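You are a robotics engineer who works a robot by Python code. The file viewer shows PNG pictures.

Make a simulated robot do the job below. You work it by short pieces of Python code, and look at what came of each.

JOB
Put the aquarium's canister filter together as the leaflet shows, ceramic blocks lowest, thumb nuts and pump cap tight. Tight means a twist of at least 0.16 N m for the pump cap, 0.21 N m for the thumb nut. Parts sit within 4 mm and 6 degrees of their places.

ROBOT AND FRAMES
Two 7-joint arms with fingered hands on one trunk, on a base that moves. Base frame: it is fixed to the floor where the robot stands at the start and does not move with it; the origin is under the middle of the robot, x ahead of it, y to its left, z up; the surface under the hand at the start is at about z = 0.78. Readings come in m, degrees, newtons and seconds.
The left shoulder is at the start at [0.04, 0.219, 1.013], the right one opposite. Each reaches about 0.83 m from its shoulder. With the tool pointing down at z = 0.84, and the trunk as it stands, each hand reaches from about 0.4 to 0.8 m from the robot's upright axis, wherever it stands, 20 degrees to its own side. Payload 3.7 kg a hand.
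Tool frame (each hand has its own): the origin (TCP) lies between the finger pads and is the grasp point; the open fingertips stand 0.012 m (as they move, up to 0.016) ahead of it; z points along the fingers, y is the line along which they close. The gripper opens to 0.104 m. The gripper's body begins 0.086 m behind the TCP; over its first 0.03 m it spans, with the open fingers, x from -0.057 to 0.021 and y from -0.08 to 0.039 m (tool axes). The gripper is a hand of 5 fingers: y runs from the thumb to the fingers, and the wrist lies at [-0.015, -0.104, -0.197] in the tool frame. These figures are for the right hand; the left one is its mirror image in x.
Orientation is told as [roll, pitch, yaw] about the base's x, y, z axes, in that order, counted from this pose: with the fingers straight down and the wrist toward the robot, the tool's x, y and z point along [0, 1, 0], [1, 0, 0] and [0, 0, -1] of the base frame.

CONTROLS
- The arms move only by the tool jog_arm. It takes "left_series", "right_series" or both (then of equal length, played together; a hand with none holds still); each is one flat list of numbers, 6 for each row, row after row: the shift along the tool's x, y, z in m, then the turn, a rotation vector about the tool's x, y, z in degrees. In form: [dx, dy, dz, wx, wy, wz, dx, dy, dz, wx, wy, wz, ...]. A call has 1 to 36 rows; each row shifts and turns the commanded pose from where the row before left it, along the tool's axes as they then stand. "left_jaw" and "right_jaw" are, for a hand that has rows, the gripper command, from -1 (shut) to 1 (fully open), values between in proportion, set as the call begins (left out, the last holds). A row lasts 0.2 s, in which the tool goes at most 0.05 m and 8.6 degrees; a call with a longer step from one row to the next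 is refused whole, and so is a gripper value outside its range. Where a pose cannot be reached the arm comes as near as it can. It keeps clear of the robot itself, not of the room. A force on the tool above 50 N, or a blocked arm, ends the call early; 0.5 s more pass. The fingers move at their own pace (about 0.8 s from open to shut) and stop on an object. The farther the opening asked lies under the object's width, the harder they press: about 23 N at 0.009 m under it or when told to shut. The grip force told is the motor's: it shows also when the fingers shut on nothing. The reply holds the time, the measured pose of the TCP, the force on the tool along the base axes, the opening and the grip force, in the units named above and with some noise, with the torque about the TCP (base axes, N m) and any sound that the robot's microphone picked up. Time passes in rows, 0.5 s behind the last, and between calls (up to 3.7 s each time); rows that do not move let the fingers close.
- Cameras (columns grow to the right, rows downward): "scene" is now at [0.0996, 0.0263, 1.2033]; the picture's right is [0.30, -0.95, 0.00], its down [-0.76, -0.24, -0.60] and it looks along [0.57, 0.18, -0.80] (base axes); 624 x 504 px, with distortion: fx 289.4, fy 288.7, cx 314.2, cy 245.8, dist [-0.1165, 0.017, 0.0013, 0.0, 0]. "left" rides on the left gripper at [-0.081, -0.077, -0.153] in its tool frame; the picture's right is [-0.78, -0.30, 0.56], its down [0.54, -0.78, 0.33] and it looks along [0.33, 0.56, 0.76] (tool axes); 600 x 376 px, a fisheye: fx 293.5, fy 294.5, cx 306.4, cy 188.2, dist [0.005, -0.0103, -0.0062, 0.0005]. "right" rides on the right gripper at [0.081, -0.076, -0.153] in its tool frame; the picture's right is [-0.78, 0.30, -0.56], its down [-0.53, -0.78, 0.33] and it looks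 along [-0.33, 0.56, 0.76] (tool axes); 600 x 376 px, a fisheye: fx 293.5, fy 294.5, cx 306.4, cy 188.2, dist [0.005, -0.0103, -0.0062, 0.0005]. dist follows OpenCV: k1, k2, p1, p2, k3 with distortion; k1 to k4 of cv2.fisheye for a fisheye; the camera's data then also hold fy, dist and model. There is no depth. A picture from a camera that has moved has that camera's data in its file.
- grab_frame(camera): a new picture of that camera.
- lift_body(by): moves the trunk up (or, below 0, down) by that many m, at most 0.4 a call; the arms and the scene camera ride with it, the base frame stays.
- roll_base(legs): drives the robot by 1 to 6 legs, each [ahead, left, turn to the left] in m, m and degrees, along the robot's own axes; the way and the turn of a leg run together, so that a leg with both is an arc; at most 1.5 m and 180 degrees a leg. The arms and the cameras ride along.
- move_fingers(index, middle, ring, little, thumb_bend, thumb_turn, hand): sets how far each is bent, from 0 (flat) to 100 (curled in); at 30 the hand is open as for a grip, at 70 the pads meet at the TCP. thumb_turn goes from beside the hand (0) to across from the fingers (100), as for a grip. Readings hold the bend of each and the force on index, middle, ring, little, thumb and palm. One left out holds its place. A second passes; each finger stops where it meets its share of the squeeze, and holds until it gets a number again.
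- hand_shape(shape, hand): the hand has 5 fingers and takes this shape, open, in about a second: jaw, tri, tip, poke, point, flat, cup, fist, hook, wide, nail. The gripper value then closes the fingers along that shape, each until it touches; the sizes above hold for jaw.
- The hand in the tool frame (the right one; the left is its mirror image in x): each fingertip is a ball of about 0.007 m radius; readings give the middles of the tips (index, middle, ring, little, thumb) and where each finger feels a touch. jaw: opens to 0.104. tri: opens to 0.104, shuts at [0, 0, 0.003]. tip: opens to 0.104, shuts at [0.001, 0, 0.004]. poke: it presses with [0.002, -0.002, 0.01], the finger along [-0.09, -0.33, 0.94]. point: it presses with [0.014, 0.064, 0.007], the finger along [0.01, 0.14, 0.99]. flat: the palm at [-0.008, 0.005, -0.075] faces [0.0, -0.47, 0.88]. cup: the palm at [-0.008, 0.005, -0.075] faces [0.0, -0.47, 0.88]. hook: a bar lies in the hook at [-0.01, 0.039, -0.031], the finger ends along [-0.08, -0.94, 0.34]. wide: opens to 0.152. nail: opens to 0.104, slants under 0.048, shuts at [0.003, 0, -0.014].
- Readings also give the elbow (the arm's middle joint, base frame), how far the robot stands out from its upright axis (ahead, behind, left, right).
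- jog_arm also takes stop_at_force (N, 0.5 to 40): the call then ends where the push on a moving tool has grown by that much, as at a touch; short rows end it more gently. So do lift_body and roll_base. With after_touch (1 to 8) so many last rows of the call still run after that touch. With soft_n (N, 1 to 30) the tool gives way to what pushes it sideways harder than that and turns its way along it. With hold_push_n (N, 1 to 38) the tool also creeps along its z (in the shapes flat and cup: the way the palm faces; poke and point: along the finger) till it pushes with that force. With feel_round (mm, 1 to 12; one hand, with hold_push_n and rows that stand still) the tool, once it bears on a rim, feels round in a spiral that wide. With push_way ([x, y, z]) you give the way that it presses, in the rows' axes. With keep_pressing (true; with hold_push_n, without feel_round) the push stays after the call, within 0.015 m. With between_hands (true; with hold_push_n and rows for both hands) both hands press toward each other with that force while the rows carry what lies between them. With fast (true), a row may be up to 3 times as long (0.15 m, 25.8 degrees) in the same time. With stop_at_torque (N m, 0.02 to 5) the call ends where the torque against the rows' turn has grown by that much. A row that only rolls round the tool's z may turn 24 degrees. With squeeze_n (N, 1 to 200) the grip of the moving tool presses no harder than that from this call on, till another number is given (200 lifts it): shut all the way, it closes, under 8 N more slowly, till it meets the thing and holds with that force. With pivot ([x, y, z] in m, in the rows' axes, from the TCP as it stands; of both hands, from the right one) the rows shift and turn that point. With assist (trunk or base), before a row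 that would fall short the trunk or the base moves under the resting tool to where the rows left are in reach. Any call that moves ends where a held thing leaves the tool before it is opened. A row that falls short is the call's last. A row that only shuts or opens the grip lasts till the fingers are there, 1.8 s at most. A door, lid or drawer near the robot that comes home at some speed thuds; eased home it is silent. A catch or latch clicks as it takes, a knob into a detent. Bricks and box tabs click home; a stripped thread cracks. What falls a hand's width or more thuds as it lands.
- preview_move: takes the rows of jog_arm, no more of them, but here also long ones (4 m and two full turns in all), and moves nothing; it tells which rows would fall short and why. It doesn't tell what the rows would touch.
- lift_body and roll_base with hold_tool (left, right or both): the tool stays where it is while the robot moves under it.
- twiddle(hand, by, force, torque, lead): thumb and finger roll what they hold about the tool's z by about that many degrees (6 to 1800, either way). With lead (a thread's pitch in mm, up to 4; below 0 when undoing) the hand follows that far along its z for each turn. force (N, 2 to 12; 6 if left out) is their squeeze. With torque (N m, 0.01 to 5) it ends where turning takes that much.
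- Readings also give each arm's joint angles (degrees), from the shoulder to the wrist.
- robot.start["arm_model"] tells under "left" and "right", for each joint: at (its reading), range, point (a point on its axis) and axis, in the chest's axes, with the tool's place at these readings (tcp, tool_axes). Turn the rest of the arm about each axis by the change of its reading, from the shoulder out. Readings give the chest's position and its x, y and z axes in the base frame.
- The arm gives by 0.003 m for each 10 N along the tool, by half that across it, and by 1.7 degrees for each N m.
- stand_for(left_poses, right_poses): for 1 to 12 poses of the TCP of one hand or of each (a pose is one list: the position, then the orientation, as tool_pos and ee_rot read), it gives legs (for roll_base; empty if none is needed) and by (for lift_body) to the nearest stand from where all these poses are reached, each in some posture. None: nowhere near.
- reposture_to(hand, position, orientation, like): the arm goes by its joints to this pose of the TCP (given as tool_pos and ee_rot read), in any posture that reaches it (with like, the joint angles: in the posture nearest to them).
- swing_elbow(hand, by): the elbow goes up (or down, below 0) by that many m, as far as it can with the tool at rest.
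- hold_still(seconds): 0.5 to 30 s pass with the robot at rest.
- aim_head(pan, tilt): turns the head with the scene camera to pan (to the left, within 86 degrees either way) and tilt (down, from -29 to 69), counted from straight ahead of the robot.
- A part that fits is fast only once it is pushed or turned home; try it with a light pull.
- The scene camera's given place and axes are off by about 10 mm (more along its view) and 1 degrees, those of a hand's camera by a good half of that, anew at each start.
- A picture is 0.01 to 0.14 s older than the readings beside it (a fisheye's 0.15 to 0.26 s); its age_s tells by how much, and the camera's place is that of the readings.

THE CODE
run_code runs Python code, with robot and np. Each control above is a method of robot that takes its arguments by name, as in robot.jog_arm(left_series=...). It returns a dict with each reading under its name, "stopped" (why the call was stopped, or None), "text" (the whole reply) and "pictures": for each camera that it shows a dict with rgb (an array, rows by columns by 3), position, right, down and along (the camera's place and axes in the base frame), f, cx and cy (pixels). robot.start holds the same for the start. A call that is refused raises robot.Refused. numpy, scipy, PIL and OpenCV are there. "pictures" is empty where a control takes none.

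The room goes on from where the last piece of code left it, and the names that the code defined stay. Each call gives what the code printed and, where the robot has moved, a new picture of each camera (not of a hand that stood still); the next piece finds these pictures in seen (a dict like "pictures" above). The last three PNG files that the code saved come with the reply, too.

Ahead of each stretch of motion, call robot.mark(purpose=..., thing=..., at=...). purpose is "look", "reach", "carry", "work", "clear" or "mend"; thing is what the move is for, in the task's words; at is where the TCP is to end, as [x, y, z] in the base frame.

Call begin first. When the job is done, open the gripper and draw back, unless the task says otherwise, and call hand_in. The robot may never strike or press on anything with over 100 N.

Request:
begin()

```text
The code runs in /workdir/runs/start0.
t: 0.0
left_tool_pos: [0.3127, 0.2905, 1.1249]
left_ee_rot: [-0.1, 0.0, 0.1]
left_force: [-0.2, 0.0, -0.4]
left_wrist_torque: [0.05, -0.02, 0.01]
left_gripper_width: 0.1038
left_grasp_force: 0.1
left_shape: jaw
left_bend: [30.0, 30.0, 30.0, 30.0, 30.0, 97.0]
left_finger forces: [0.0, 0.0, 0.0, 0.0, 0.0, 0.0]
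left_fingertips: [[-0.0055, 0.0583, 0.0027], [0.0107, 0.0589, 0.004], [0.0277, 0.0598, -0.0002], [0.0431, 0.0573, -0.0196], [-0.0004, -0.0588, 0.0027]]
left_joint angles: [16.6, 125.0, 32.1, 114.7, 122.6, -83.0, 38.7]
left_elbow: [0.0015, 0.4698, 1.2003]
right_tool_pos: [0.4259, -0.0012, 1.1114]
right_ee_rot: [-0.1, 0.0, 0.0]
right_force: [0.6, -0.7, 1.0]
right_wrist_torque: [0.03, 0.04, -0.01]
right_gripper_width: 0.1035
right_grasp_force: 0.0
right_shape: jaw
right_bend: [30.0, 30.0, 30.0, 30.0, 30.0, 97.0]
right_finger forces: [0.0, 0.0, 0.0, 0.1, 0.1, 0.1]
right_fingertips: [[0.0061, 0.0581, 0.0024], [-0.011, 0.0595, 0.0046], [-0.0277, 0.0596, -0.0002], [-0.0432, 0.057, -0.0191], [-0.0001, -0.0596, 0.002]]
right_joint angles: [122.3, 14.9, -71.3, 91.4, -94.4, 107.5, -105.0]
right_elbow: [0.2971, -0.2807, 1.187]
trunk travel left (down, up): [-0.25, 0.221]
robot x, y, heading: [0.0029, -0.0013, -0.0]
stands out: [0.502, 0.419, 0.554, 0.349]
chest position: [-0.0006, 0.001, 1.0131]
chest axes: [[1.0, 0.0, -0.0003], [0.0, 1.0, -0.0014], [0.0003, 0.0014, 1.0]]
head pan, tilt: [17.3, 53.2]
at 0 s; pictures: scene, right, left
```

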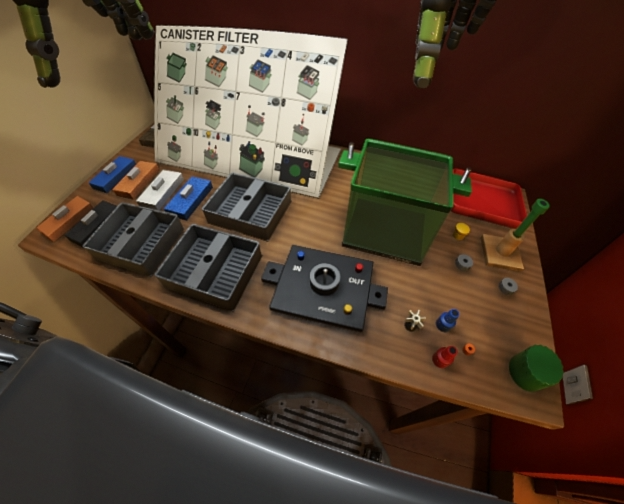

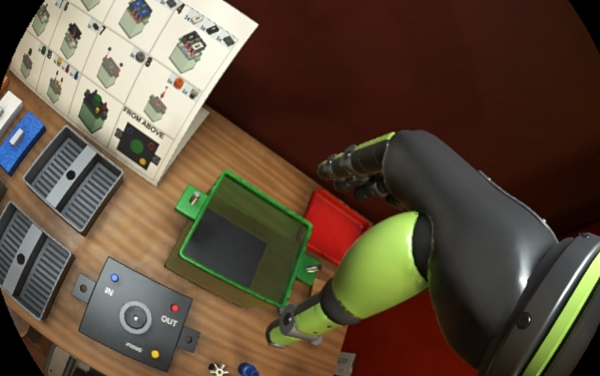

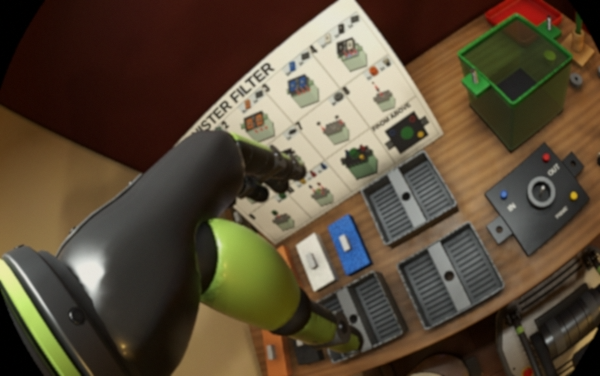

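```python
import cv2, json
from PIL import Image
print({k:(v if k not in('pictures','arm_model','text') else '...') for k,v in robot.start.items()})
print(robot.start['arm_model'])
P=robot.start['pictures']
for k,v in P.items():
    print(k,{a:(b if a!='rgb' else b.shape) for a,b in v.items()})
def crop(pic,x0,y0,x1,y1,s,name):
    im=pic['rgb'] if isinstance(pic,dict) else pic
    c=cv2.resize(im[y0:y1,x0:x1],None,fx=s,fy=s,interpolation=cv2.INTER_CUBIC)
    Image.fromarray(c).save(name); return c
crop(P['scene'],145,15,360,205,5,'a.png')
crop(P['right'],0,0,270,190,4,'b.png')
crop(P['left'],170,0,450,250,4,'c.png')
```

```text
{'stopped': None, 'text': '...', 't': 0.0, 'left_tool_pos': [0.3127, 0.2905, 1.1249], 'left_ee_rot': [-0.1, 0.0, 0.1], 'left_force': [-0.2, 0.0, -0.4], 'left_wrist_torque': [0.05, -0.02, 0.01], 'left_gripper_width': 0.1038, 'left_grasp_force': 0.1, 'left_shape': 'jaw', 'left_bend': [30.0, 30.0, 30.0, 30.0, 30.0, 97.0], 'left_finger forces': [0.0, 0.0, 0.0, 0.0, 0.0, 0.0], 'left_fingertips': [[-0.0055, 0.0583, 0.0027], [0.0107, 0.0589, 0.004], [0.0277, 0.0598, -0.0002], [0.0431, 0.0573, -0.0196], [-0.0004, -0.0588, 0.0027]], 'left_joint angles': [16.6, 125.0, 32.1, 114.7, 122.6, -83.0, 38.7], 'left_elbow': [0.0015, 0.4698, 1.2003], 'right_tool_pos': [0.4259, -0.0012, 1.1114], 'right_ee_rot': [-0.1, 0.0, 0.0], 'right_force': [0.6, -0.7, 1.0], 'right_wrist_torque': [0.03, 0.04, -0.01], 'right_gripper_width': 0.1035, 'right_grasp_force': 0.0, 'right_shape': 'jaw', 'right_bend': [30.0, 30.0, 30.0, 30.0, 30.0, 97.0], 'right_finger forces': [0.0, 0.0, 0.0, 0.1, 0.1, 0.1], 'right_fingertips': [[0.0061, 0.0581, 0.0024], [-0.011, 0.0595, 0.0046], [-0.0277, 0.0596, -0.0002], [-0.0432, 0.057, -0.0191], [-0.0001, -0.0596, 0.002]], 'right_joint angles': [122.3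, 14.9, -71.3, 91.4, -94.4, 107.5, -105.0], 'right_elbow': [0.2971, -0.2807, 1.187], 'trunk travel left (down, up)': [-0.25, 0.221], 'robot x, y, heading': [0.0029, -0.0013, -0.0], 'stands out': [0.502, 0.419, 0.554, 0.349], 'chest position': [-0.0006, 0.001, 1.0131], 'chest axes': [[1.0, 0.0, -0.0003], [0.0, 1.0, -0.0014], [0.0003, 0.0014, 1.0]], 'head pan, tilt': [17.3, 53.2], 'pictures': '...', 'arm_model': '...'}
{'left': {'at': [16.58, 125.02, 32.14, 114.66, 122.63, -82.99, 38.67], 'range': [[-66.0, 170.0], [-23.0, 147.0], [-147.0, 147.0], [2.0, 144.0], [-164.0, 164.0], [-115.0, 115.0], [-172.0, 172.0]], 'point': [[0.0398, 0.1492, 0.0008], [0.0398, 0.2177, 0.0009], [0.0242, 0.2956, 0.0533], [0.0015, 0.4711, 0.1889], [0.0692, 0.4254, 0.239], [0.2071, 0.302, 0.3124], [0.2403, 0.3021, 0.2685]], 'axis': [[0.0, -1.0, -0.0014], [0.9584, -0.0004, 0.2856], [0.1639, -0.8182, -0.5511], [0.7078, 0.4867, -0.512], [-0.6928, 0.6197, -0.3688], [-0.4977, -0.781, -0.3773], [-0.6024, -0.0017, 0.7982]], 'slides': [False, False, False, False, False, False, False], 'tcp': [0.3118, 0.2874, 0.1152], 'tool_axes': [[-0.0014, 1.0, 0.0011], [1.0, 0.0014, 0.0008], [0.0008, 0.0011, -1.0]]}, 'right': {'at': [122.27, 14.94, -71.31, 91.36, -94.36, 107.5, -104.99], 'range': [[-66.0, 170.0], [-23.0, 147.0], [-147.0, 147.0], [2.0, 144.0], [-164.0, 164.0], [-115.0, 115.0], [-172.0, 172.0]], 'point': [[0.0398, -0.152, 0.0004], [0.0398, -0.2205, 0.0003], [0.1175, -0.2451, 0.0494], [0.2996, -0.2842, 0.1719], [0.3174, -0.2027, 0.219], [0.3206, -0.0194, 0.2967], [0.3537, -0.0194, 0.2528]], 'axis': [[0.0, -1.0, -0.0014], [0.5341, 0.0012, -0.8454], [0.8168, -0.2585, 0.5157], [-0.5758, -0.3107, 0.7563], [0.0159, 0.9206, 0.3903], [-0.7714, 0.2597, -0.581], [0.602, 0.0015, -0.7985]], 'slides': [False, False, False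, False, False, False, False], 'tcp': [0.4251, -0.0041, 0.0995], 'tool_axes': [[-0.0001, 1.0, 0.0018], [1.0, 0.0001, 0.0002], [0.0002, 0.0018, -1.0]]}}
scene {'position': array([0.0996, 0.0263, 1.2033]), 'right': array([ 0.2968, -0.9549,  0.0012]), 'down': array([-0.7647, -0.2385, -0.5987]), 'along': array([ 0.572 ,  0.1767, -0.801 ]), 'f': 289.4, 'cx': 314.2, 'cy': 245.8, 'fy': 288.7, 'dist': array([-0.1165,  0.017 ,  0.0013,  0.    ,  0.    ]), 'model': 'radial', 'age_s': 0.082, 'rgb': (504, 624, 3)}
right {'position': array([0.3487, 0.0807, 1.2637]), 'right': array([ 0.2964, -0.7757,  0.5572]), 'down': array([-0.777 , -0.5351, -0.3316]), 'along': array([ 0.5554, -0.3346, -0.7614]), 'f': 293.5, 'cx': 306.4, 'cy': 188.2, 'fy': 294.5, 'dist': array([ 0.005 , -0.0103, -0.0062,  0.0005]), 'model': 'fisheye', 'age_s': 0.229, 'rgb': (376, 600, 3)}
left {'position': array([0.2354, 0.2083, 1.2799]), 'right': array([-0.2956, -0.7765, -0.5564]), 'down': array([-0.7785,  0.5335, -0.3309]), 'along': array([ 0.5537,  0.3354, -0.7622]), 'f': 293.5, 'cx': 306.4, 'cy': 188.2, 'fy': 294.5, 'dist': array([ 0.005 , -0.0103, -0.0062,  0.0005]), 'model': 'fisheye', 'age_s': 0.228, 'rgb': (376, 600, 3)}
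at 0 s; pictures: a.png, b.png, c.png
```

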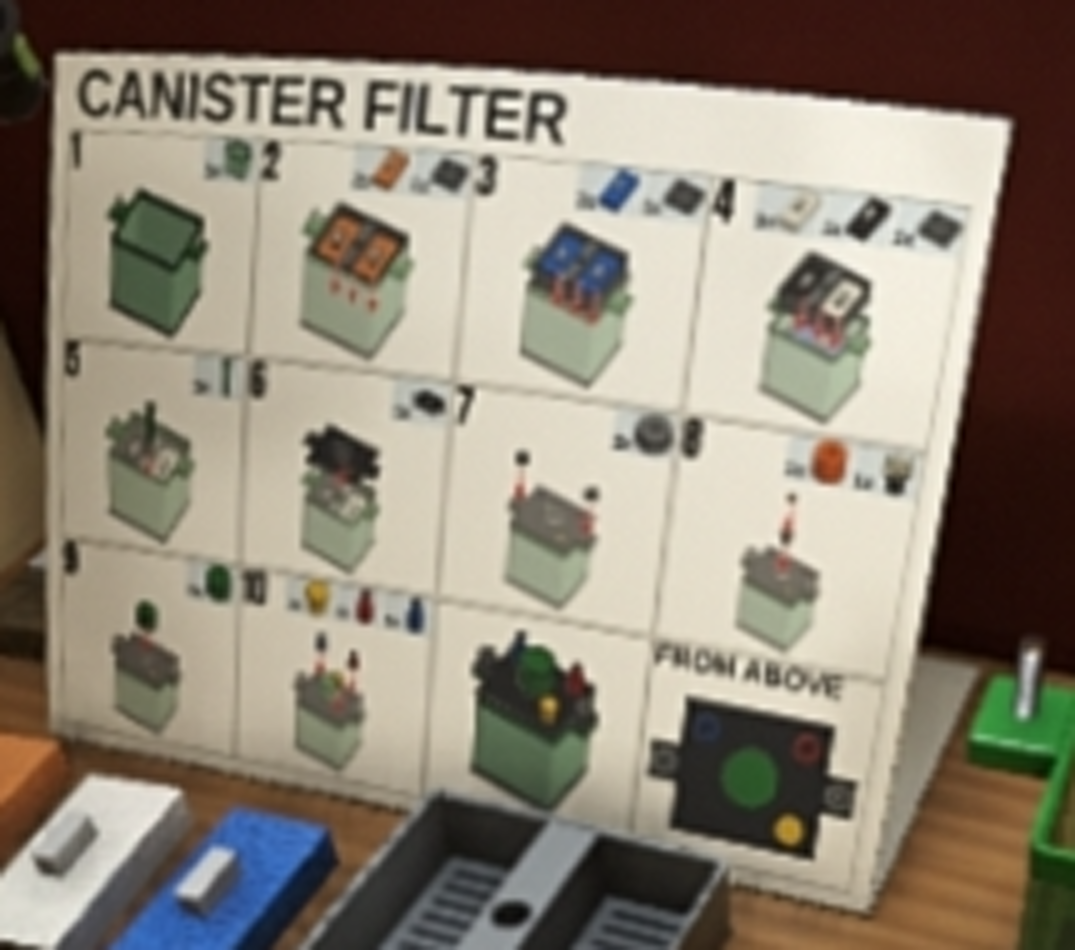

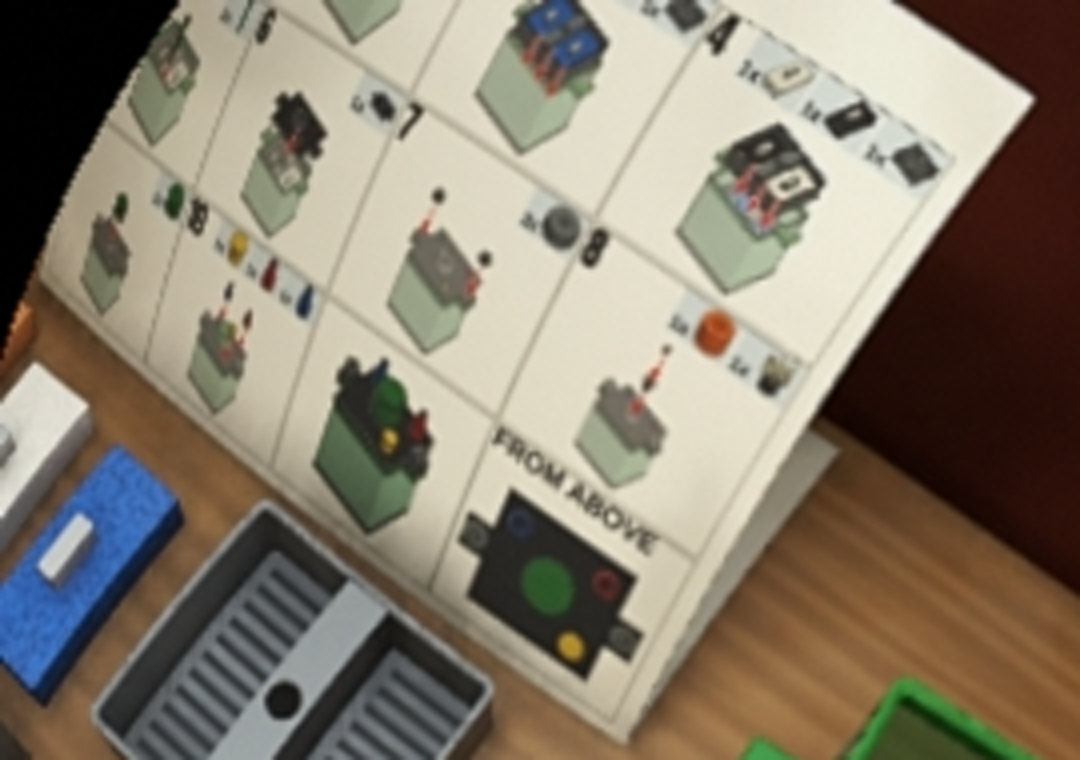

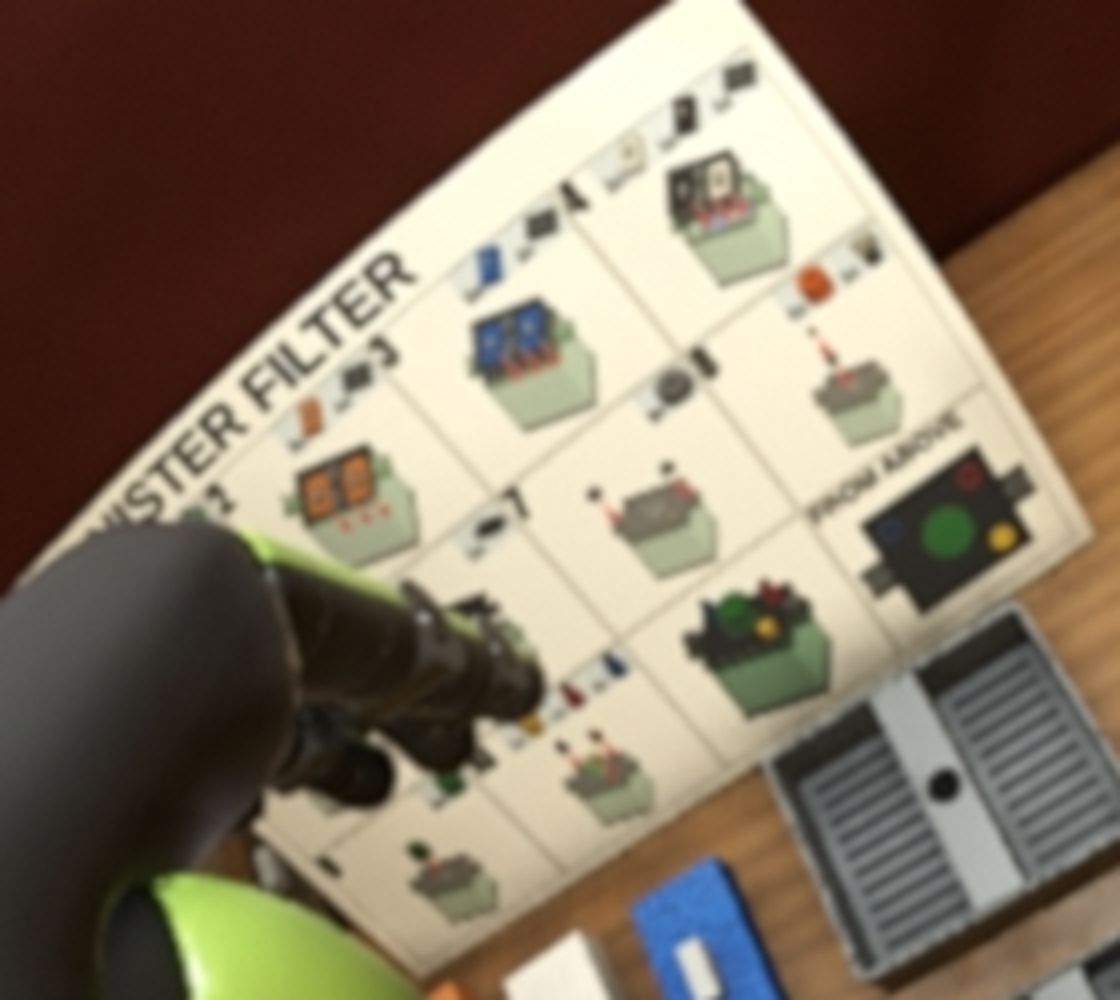

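```python
r=robot.grab_frame(camera='scene')
print(r.keys()); print(r['text'])
def grab(cam,n=6):
    acc=[];
    for i in range(n):
        p=robot.grab_frame(camera=cam)['pictures'][cam]; acc.append(p['rgb'].astype(np.float32))
    q=dict(p); q['rgb']=np.clip(np.mean(acc,0),0,255).astype(np.uint8); return q
S0=grab('scene',10); R0=grab('right',10); L0=grab('left',10)
crop(S0,10,140,310,320,4,'a.png')
crop(S0,320,120,580,290,5,'b.png')
crop(S0,250,230,580,410,4,'c.png')
```

```text
dict_keys(['stopped', 'text', 'taken', 'pictures'])
taken
at 0 s; pictures: a.png, b.png, c.png
```

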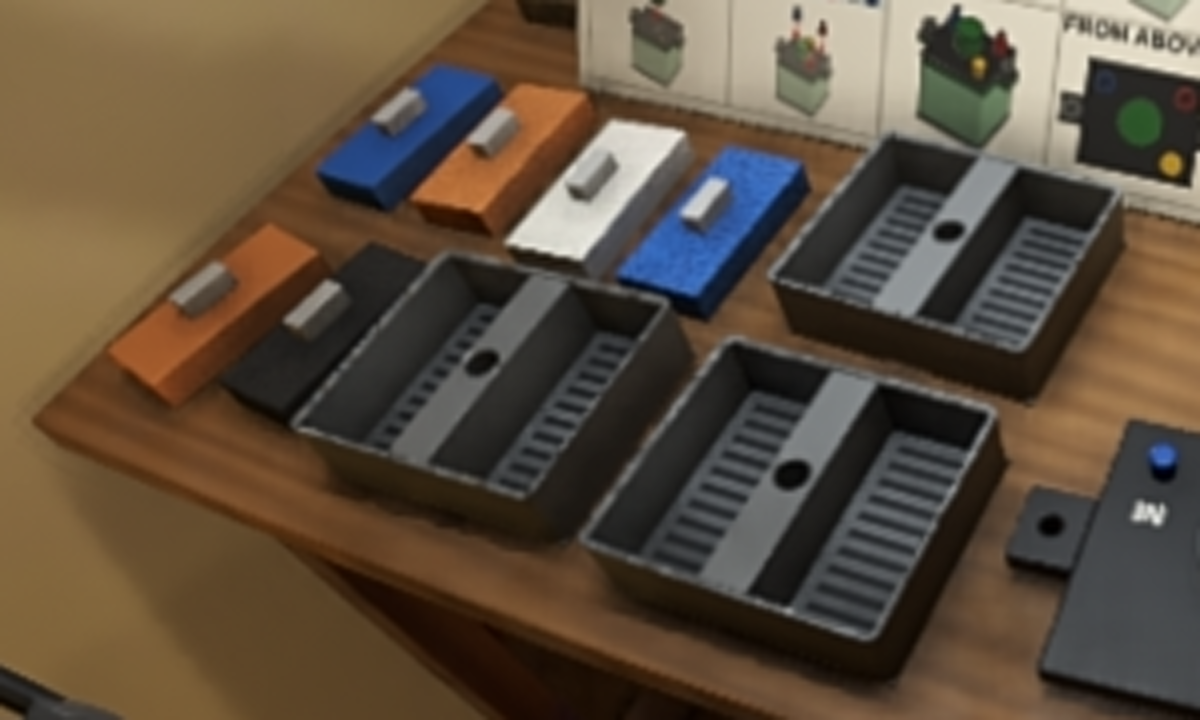

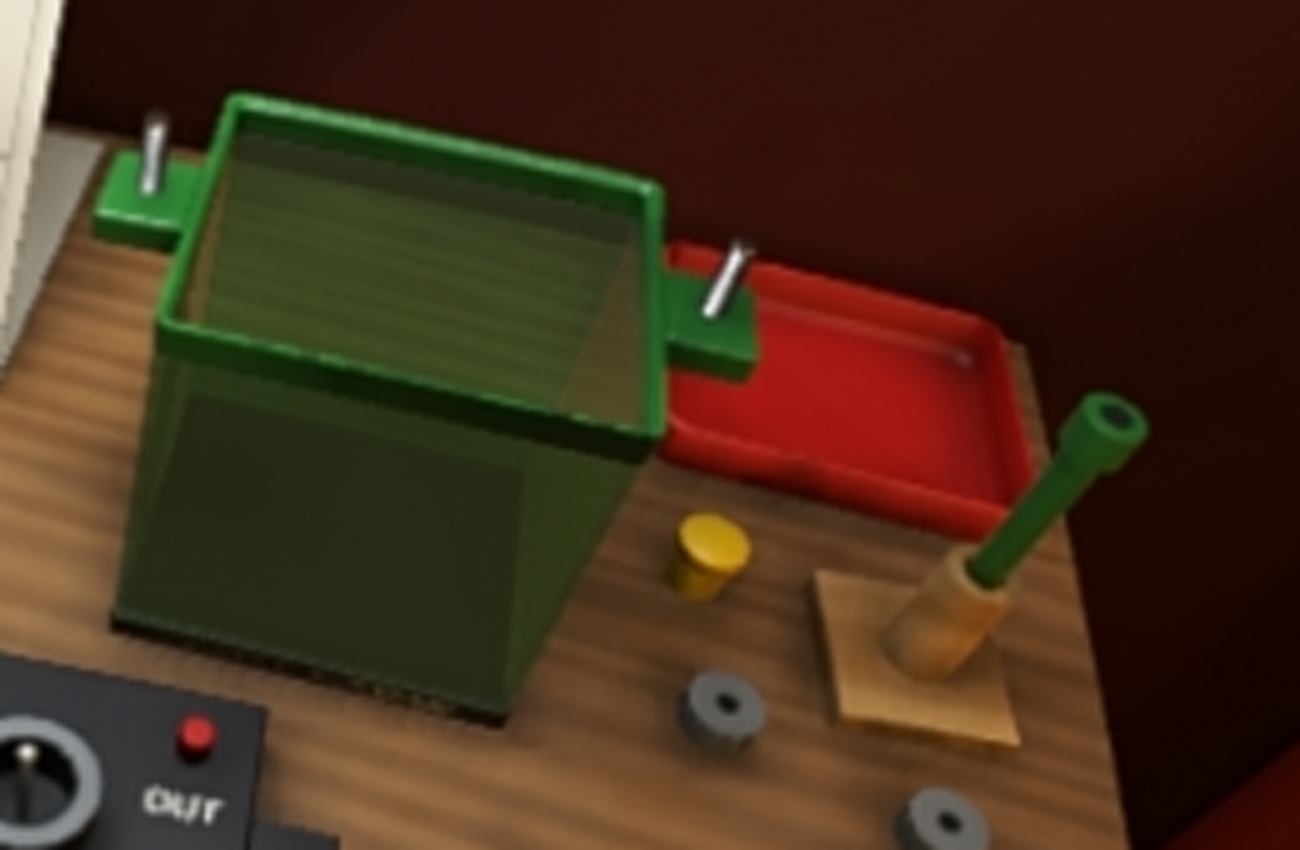

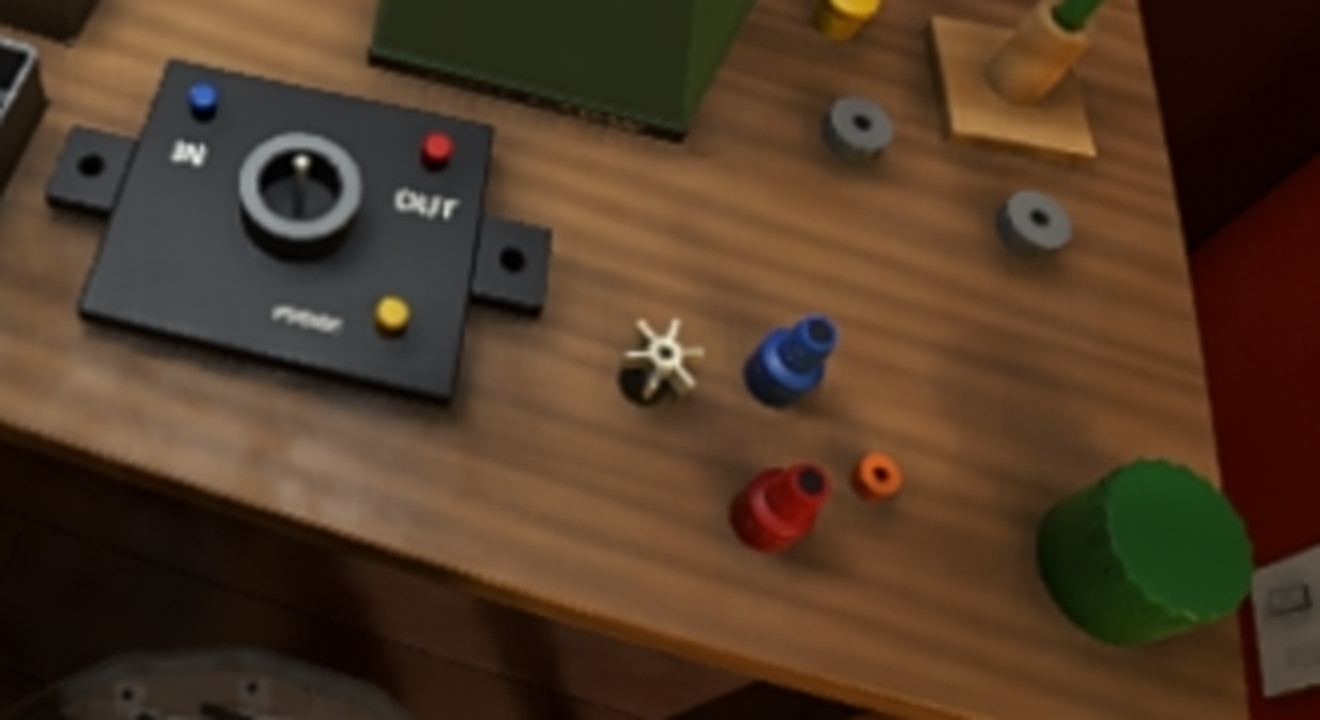

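```python
from scipy.spatial.transform import Rotation as Rot
from scipy.optimize import least_squares
np.set_printoptions(precision=4,suppress=True,linewidth=160)
def Kof(p): return np.array([[p['f'],0,p['cx']],[0,p.get('fy',p['f']),p['cy']],[0,0,1.]])
def Rof(p): return np.array([p['right'],p['down'],p['along']],float).T  # cam->base
def ray(p,uv):
    uv=np.array(uv,float).reshape(-1,1,2)
    if p['model']=='fisheye':
        d=np.array(p['dist'],float)
        x=(uv[:,0,0]-p['cx'])/p['f']; y=(uv[:,0,1]-p['cy'])/p['fy']
        td=np.hypot(x,y); th=td.copy()
        for i in range(20):
            th=td/(1+d[0]*th**2+d[1]*th**4+d[2]*th**6+d[3]*th**8)
        s=np.sin(th)/np.maximum(td,1e-9)
        v=np.stack([x*s,y*s,np.cos(th)],1)
    else:
        n=cv2.undistortPointsIter(uv,Kof(p),np.array(p['dist'],float),None,None,(3,100,1e-9)).reshape(-1,2)
        v=np.c_[n,np.ones(len(n))]; v/=np.linalg.norm(v,axis=1)[:,None]
    v=v@Rof(p).T
    return v[0] if len(v)==1 else v
def proj(p,X):
    X=np.array(X,float); one=X.ndim==1; X=X.reshape(-1,3)
    c=(X-p['position'])@Rof(p); d=np.array(p['dist'],float)
    if p['model']=='fisheye':
        r=np.hypot(c[:,0],c[:,1]); th=np.arctan2(r,c[:,2])
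        td=th*(1+d[0]*th**2+d[1]*th**4+d[2]*th**6+d[3]*th**8)
        x=c[:,0]*td/np.maximum(r,1e-12); y=c[:,1]*td/np.maximum(r,1e-12)
    else:
        a=c[:,0]/c[:,2]; b=c[:,1]/c[:,2]; r2=a*a+b*b
        k=1+d[0]*r2+d[1]*r2**2+d[4]*r2**3
        x=a*k+2*d[2]*a*b+d[3]*(r2+2*a*a); y=b*k+d[2]*(r2+2*b*b)+2*d[3]*a*b
    o=np.stack([x*p['f']+p['cx'],y*p['fy']+p['cy']],1)
    return o[0] if one else o
def onz(p,uv,z):
    v=ray(p,uv); 
    if v.ndim==1: return p['position']+v*(z-p['position'][2])/v[2]
    return p['position']+v*((z-p['position'][2])/v[:,2])[:,None]
def tri(obs):
    A=np.zeros((3,3)); b=np.zeros(3)
    for p,uv in obs:
        v=ray(p,uv); M=np.eye(3)-np.outer(v,v); A+=M; b+=M@p['position']
    X=np.linalg.solve(A,b)
    return X,[np.round(proj(p,X)-np.array(uv),1) for p,uv in obs]
def zoom(pic,x0,y0,x1,y1,s,name,grid=10,pts=None,lines=None,gain=1.0):
    im=pic['rgb']
    W=int((x1-x0)*s); H=int((y1-y0)*s)
    # output pixel (i,j) <-> source (x0+i/s, y0+j/s)
    M=np.array([[1/s,0,x0],[0,1/s,y0]])
    c=cv2.warpAffine(im,M,(W,H),flags=cv2.INTER_CUBIC|cv2.WARP_INVERSE_MAP)
    if gain!=1.0: c=(255*(c/255.)**(1/gain)).astype(np.uint8)
    c=np.ascontiguousarray(c)
    if grid:
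        for x in range(int(np.ceil(x0/grid))*grid,int(x1),grid):
            cv2.line(c,(int((x-x0)*s),0),(int((x-x0)*s),8),(255,255,0),1); cv2.putText(c,str(x),(int((x-x0)*s)-10,20),0,0.35,(255,255,0),1)
        for y in range(int(np.ceil(y0/grid))*grid,int(y1),grid):
            cv2.line(c,(0,int((y-y0)*s)),(8,int((y-y0)*s)),(255,255,0),1); cv2.putText(c,str(y),(10,int((y-y0)*s)+4),0,0.35,(255,255,0),1)
    if pts is not None:
        for q in np.array(pts).reshape(-1,2):
            cv2.drawMarker(c,(int(round((q[0]-x0)*s)),int(round((q[1]-y0)*s))),(255,0,255),cv2.MARKER_CROSS,9,1)
    if lines is not None:
        for L in lines:
            q=((np.array(L)-[x0,y0])*s*16).round().astype(np.int32)
            cv2.polylines(c,[q],False,(0,255,255),1,cv2.LINE_AA,4)
    if name: Image.fromarray(c).save(name)
    return c
zoom(R0,0,100,340,376,4,'a.png',20)
zoom(L0,250,130,600,376,4,'b.png',20)
zoom(L0,440,0,600,170,6,'c.png',20)
```

```text
at 0 s; pictures: a.png, b.png, c.png
```

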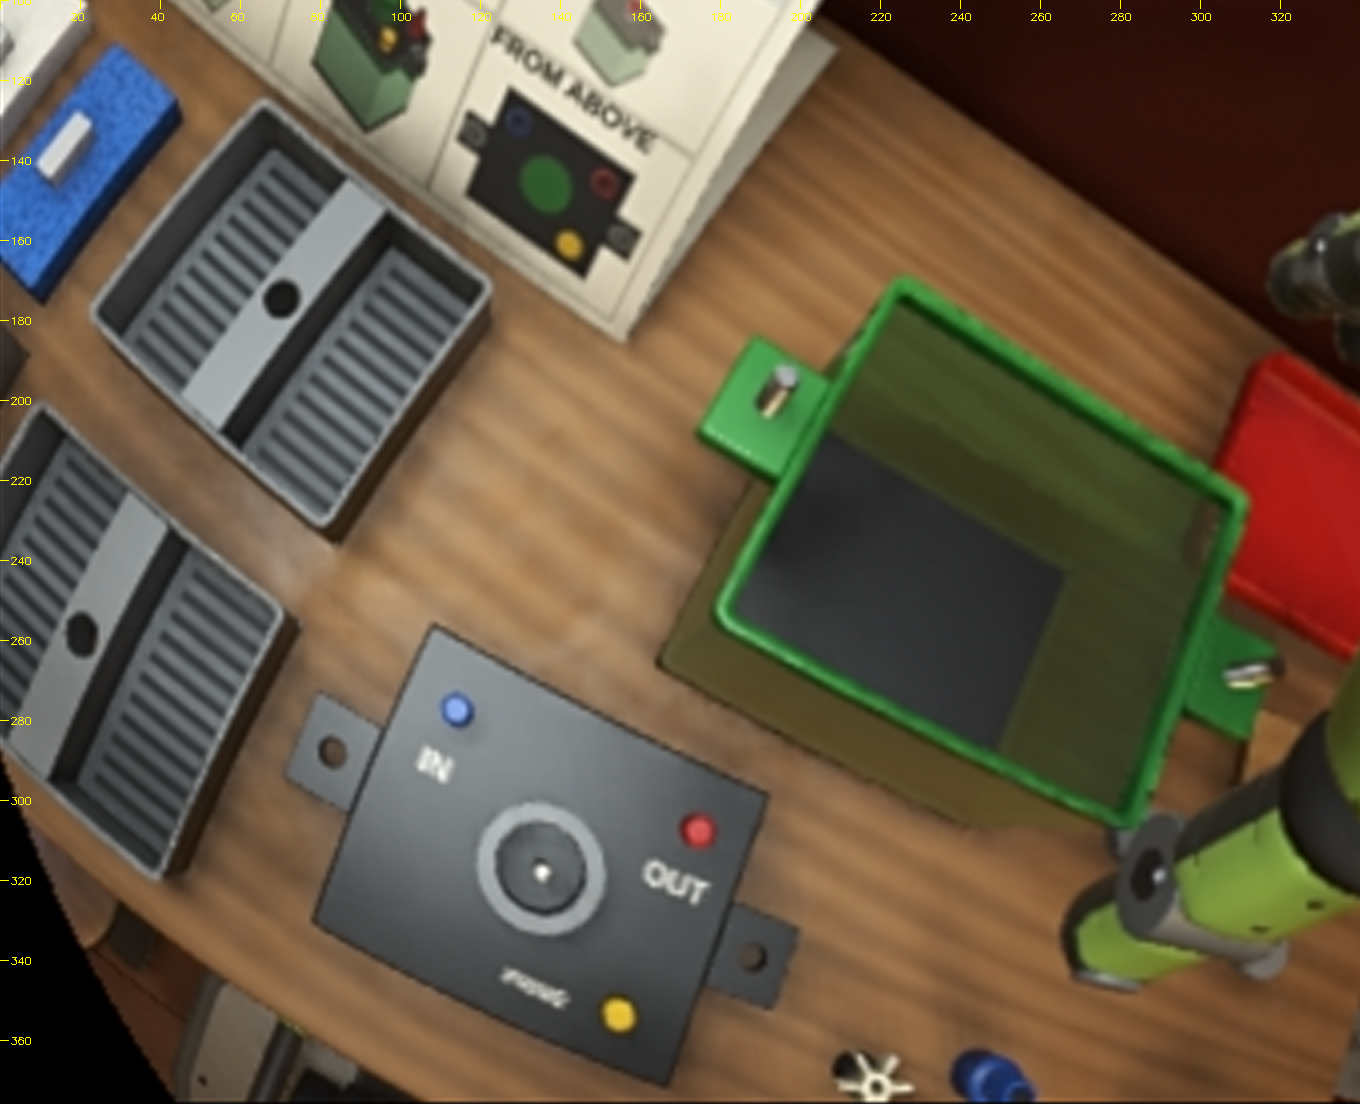

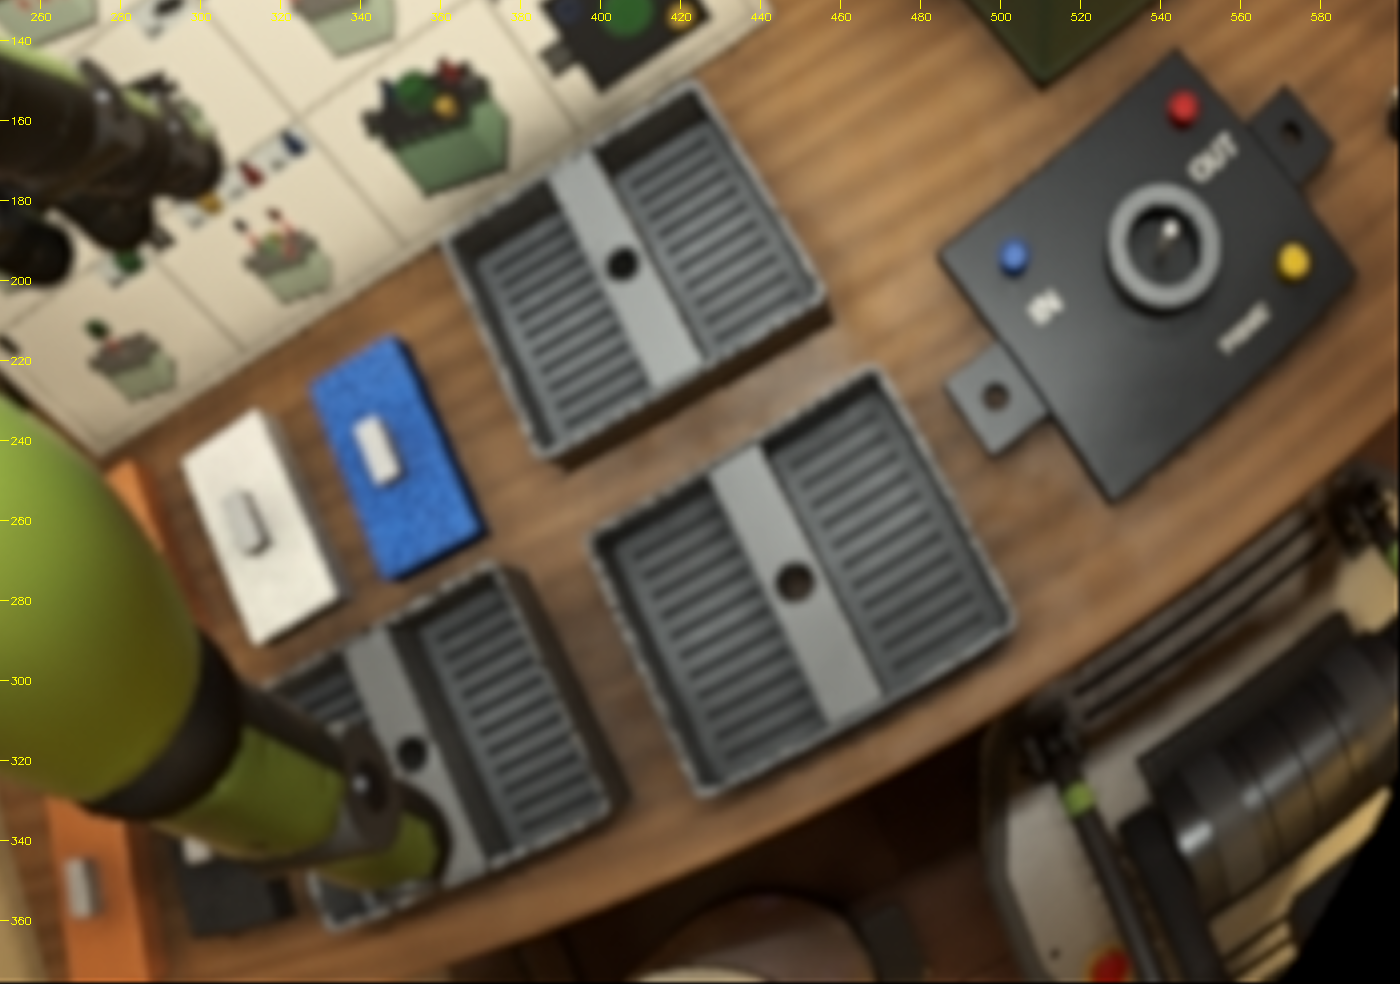

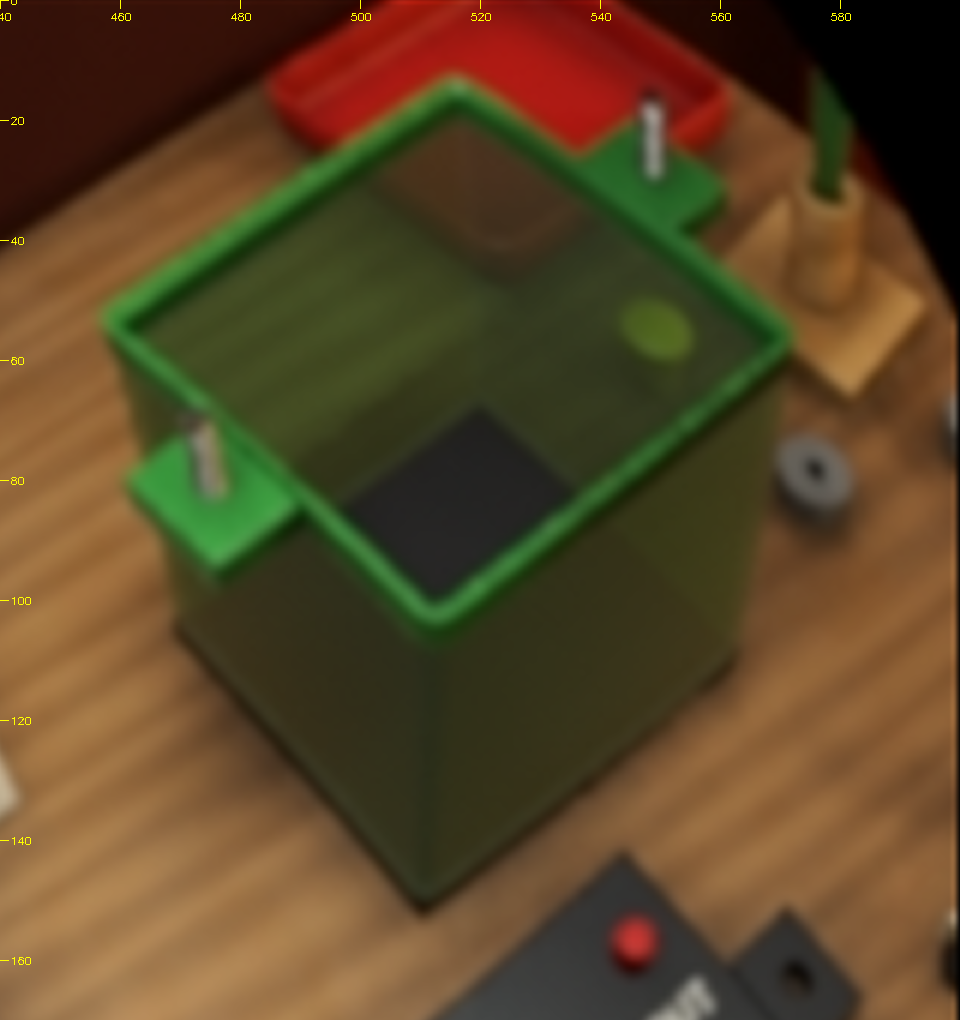

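```python
zoom(S0,15,145,300,320,5,'a.png',20,gain=1.3)
zoom(S0,250,130,480,340,6,'b.png',20,gain=1.3)
zoom(S0,390,185,575,400,6,'c.png',20,gain=1.3)
```

```text
at 0 s; pictures: a.png, b.png, c.png
```

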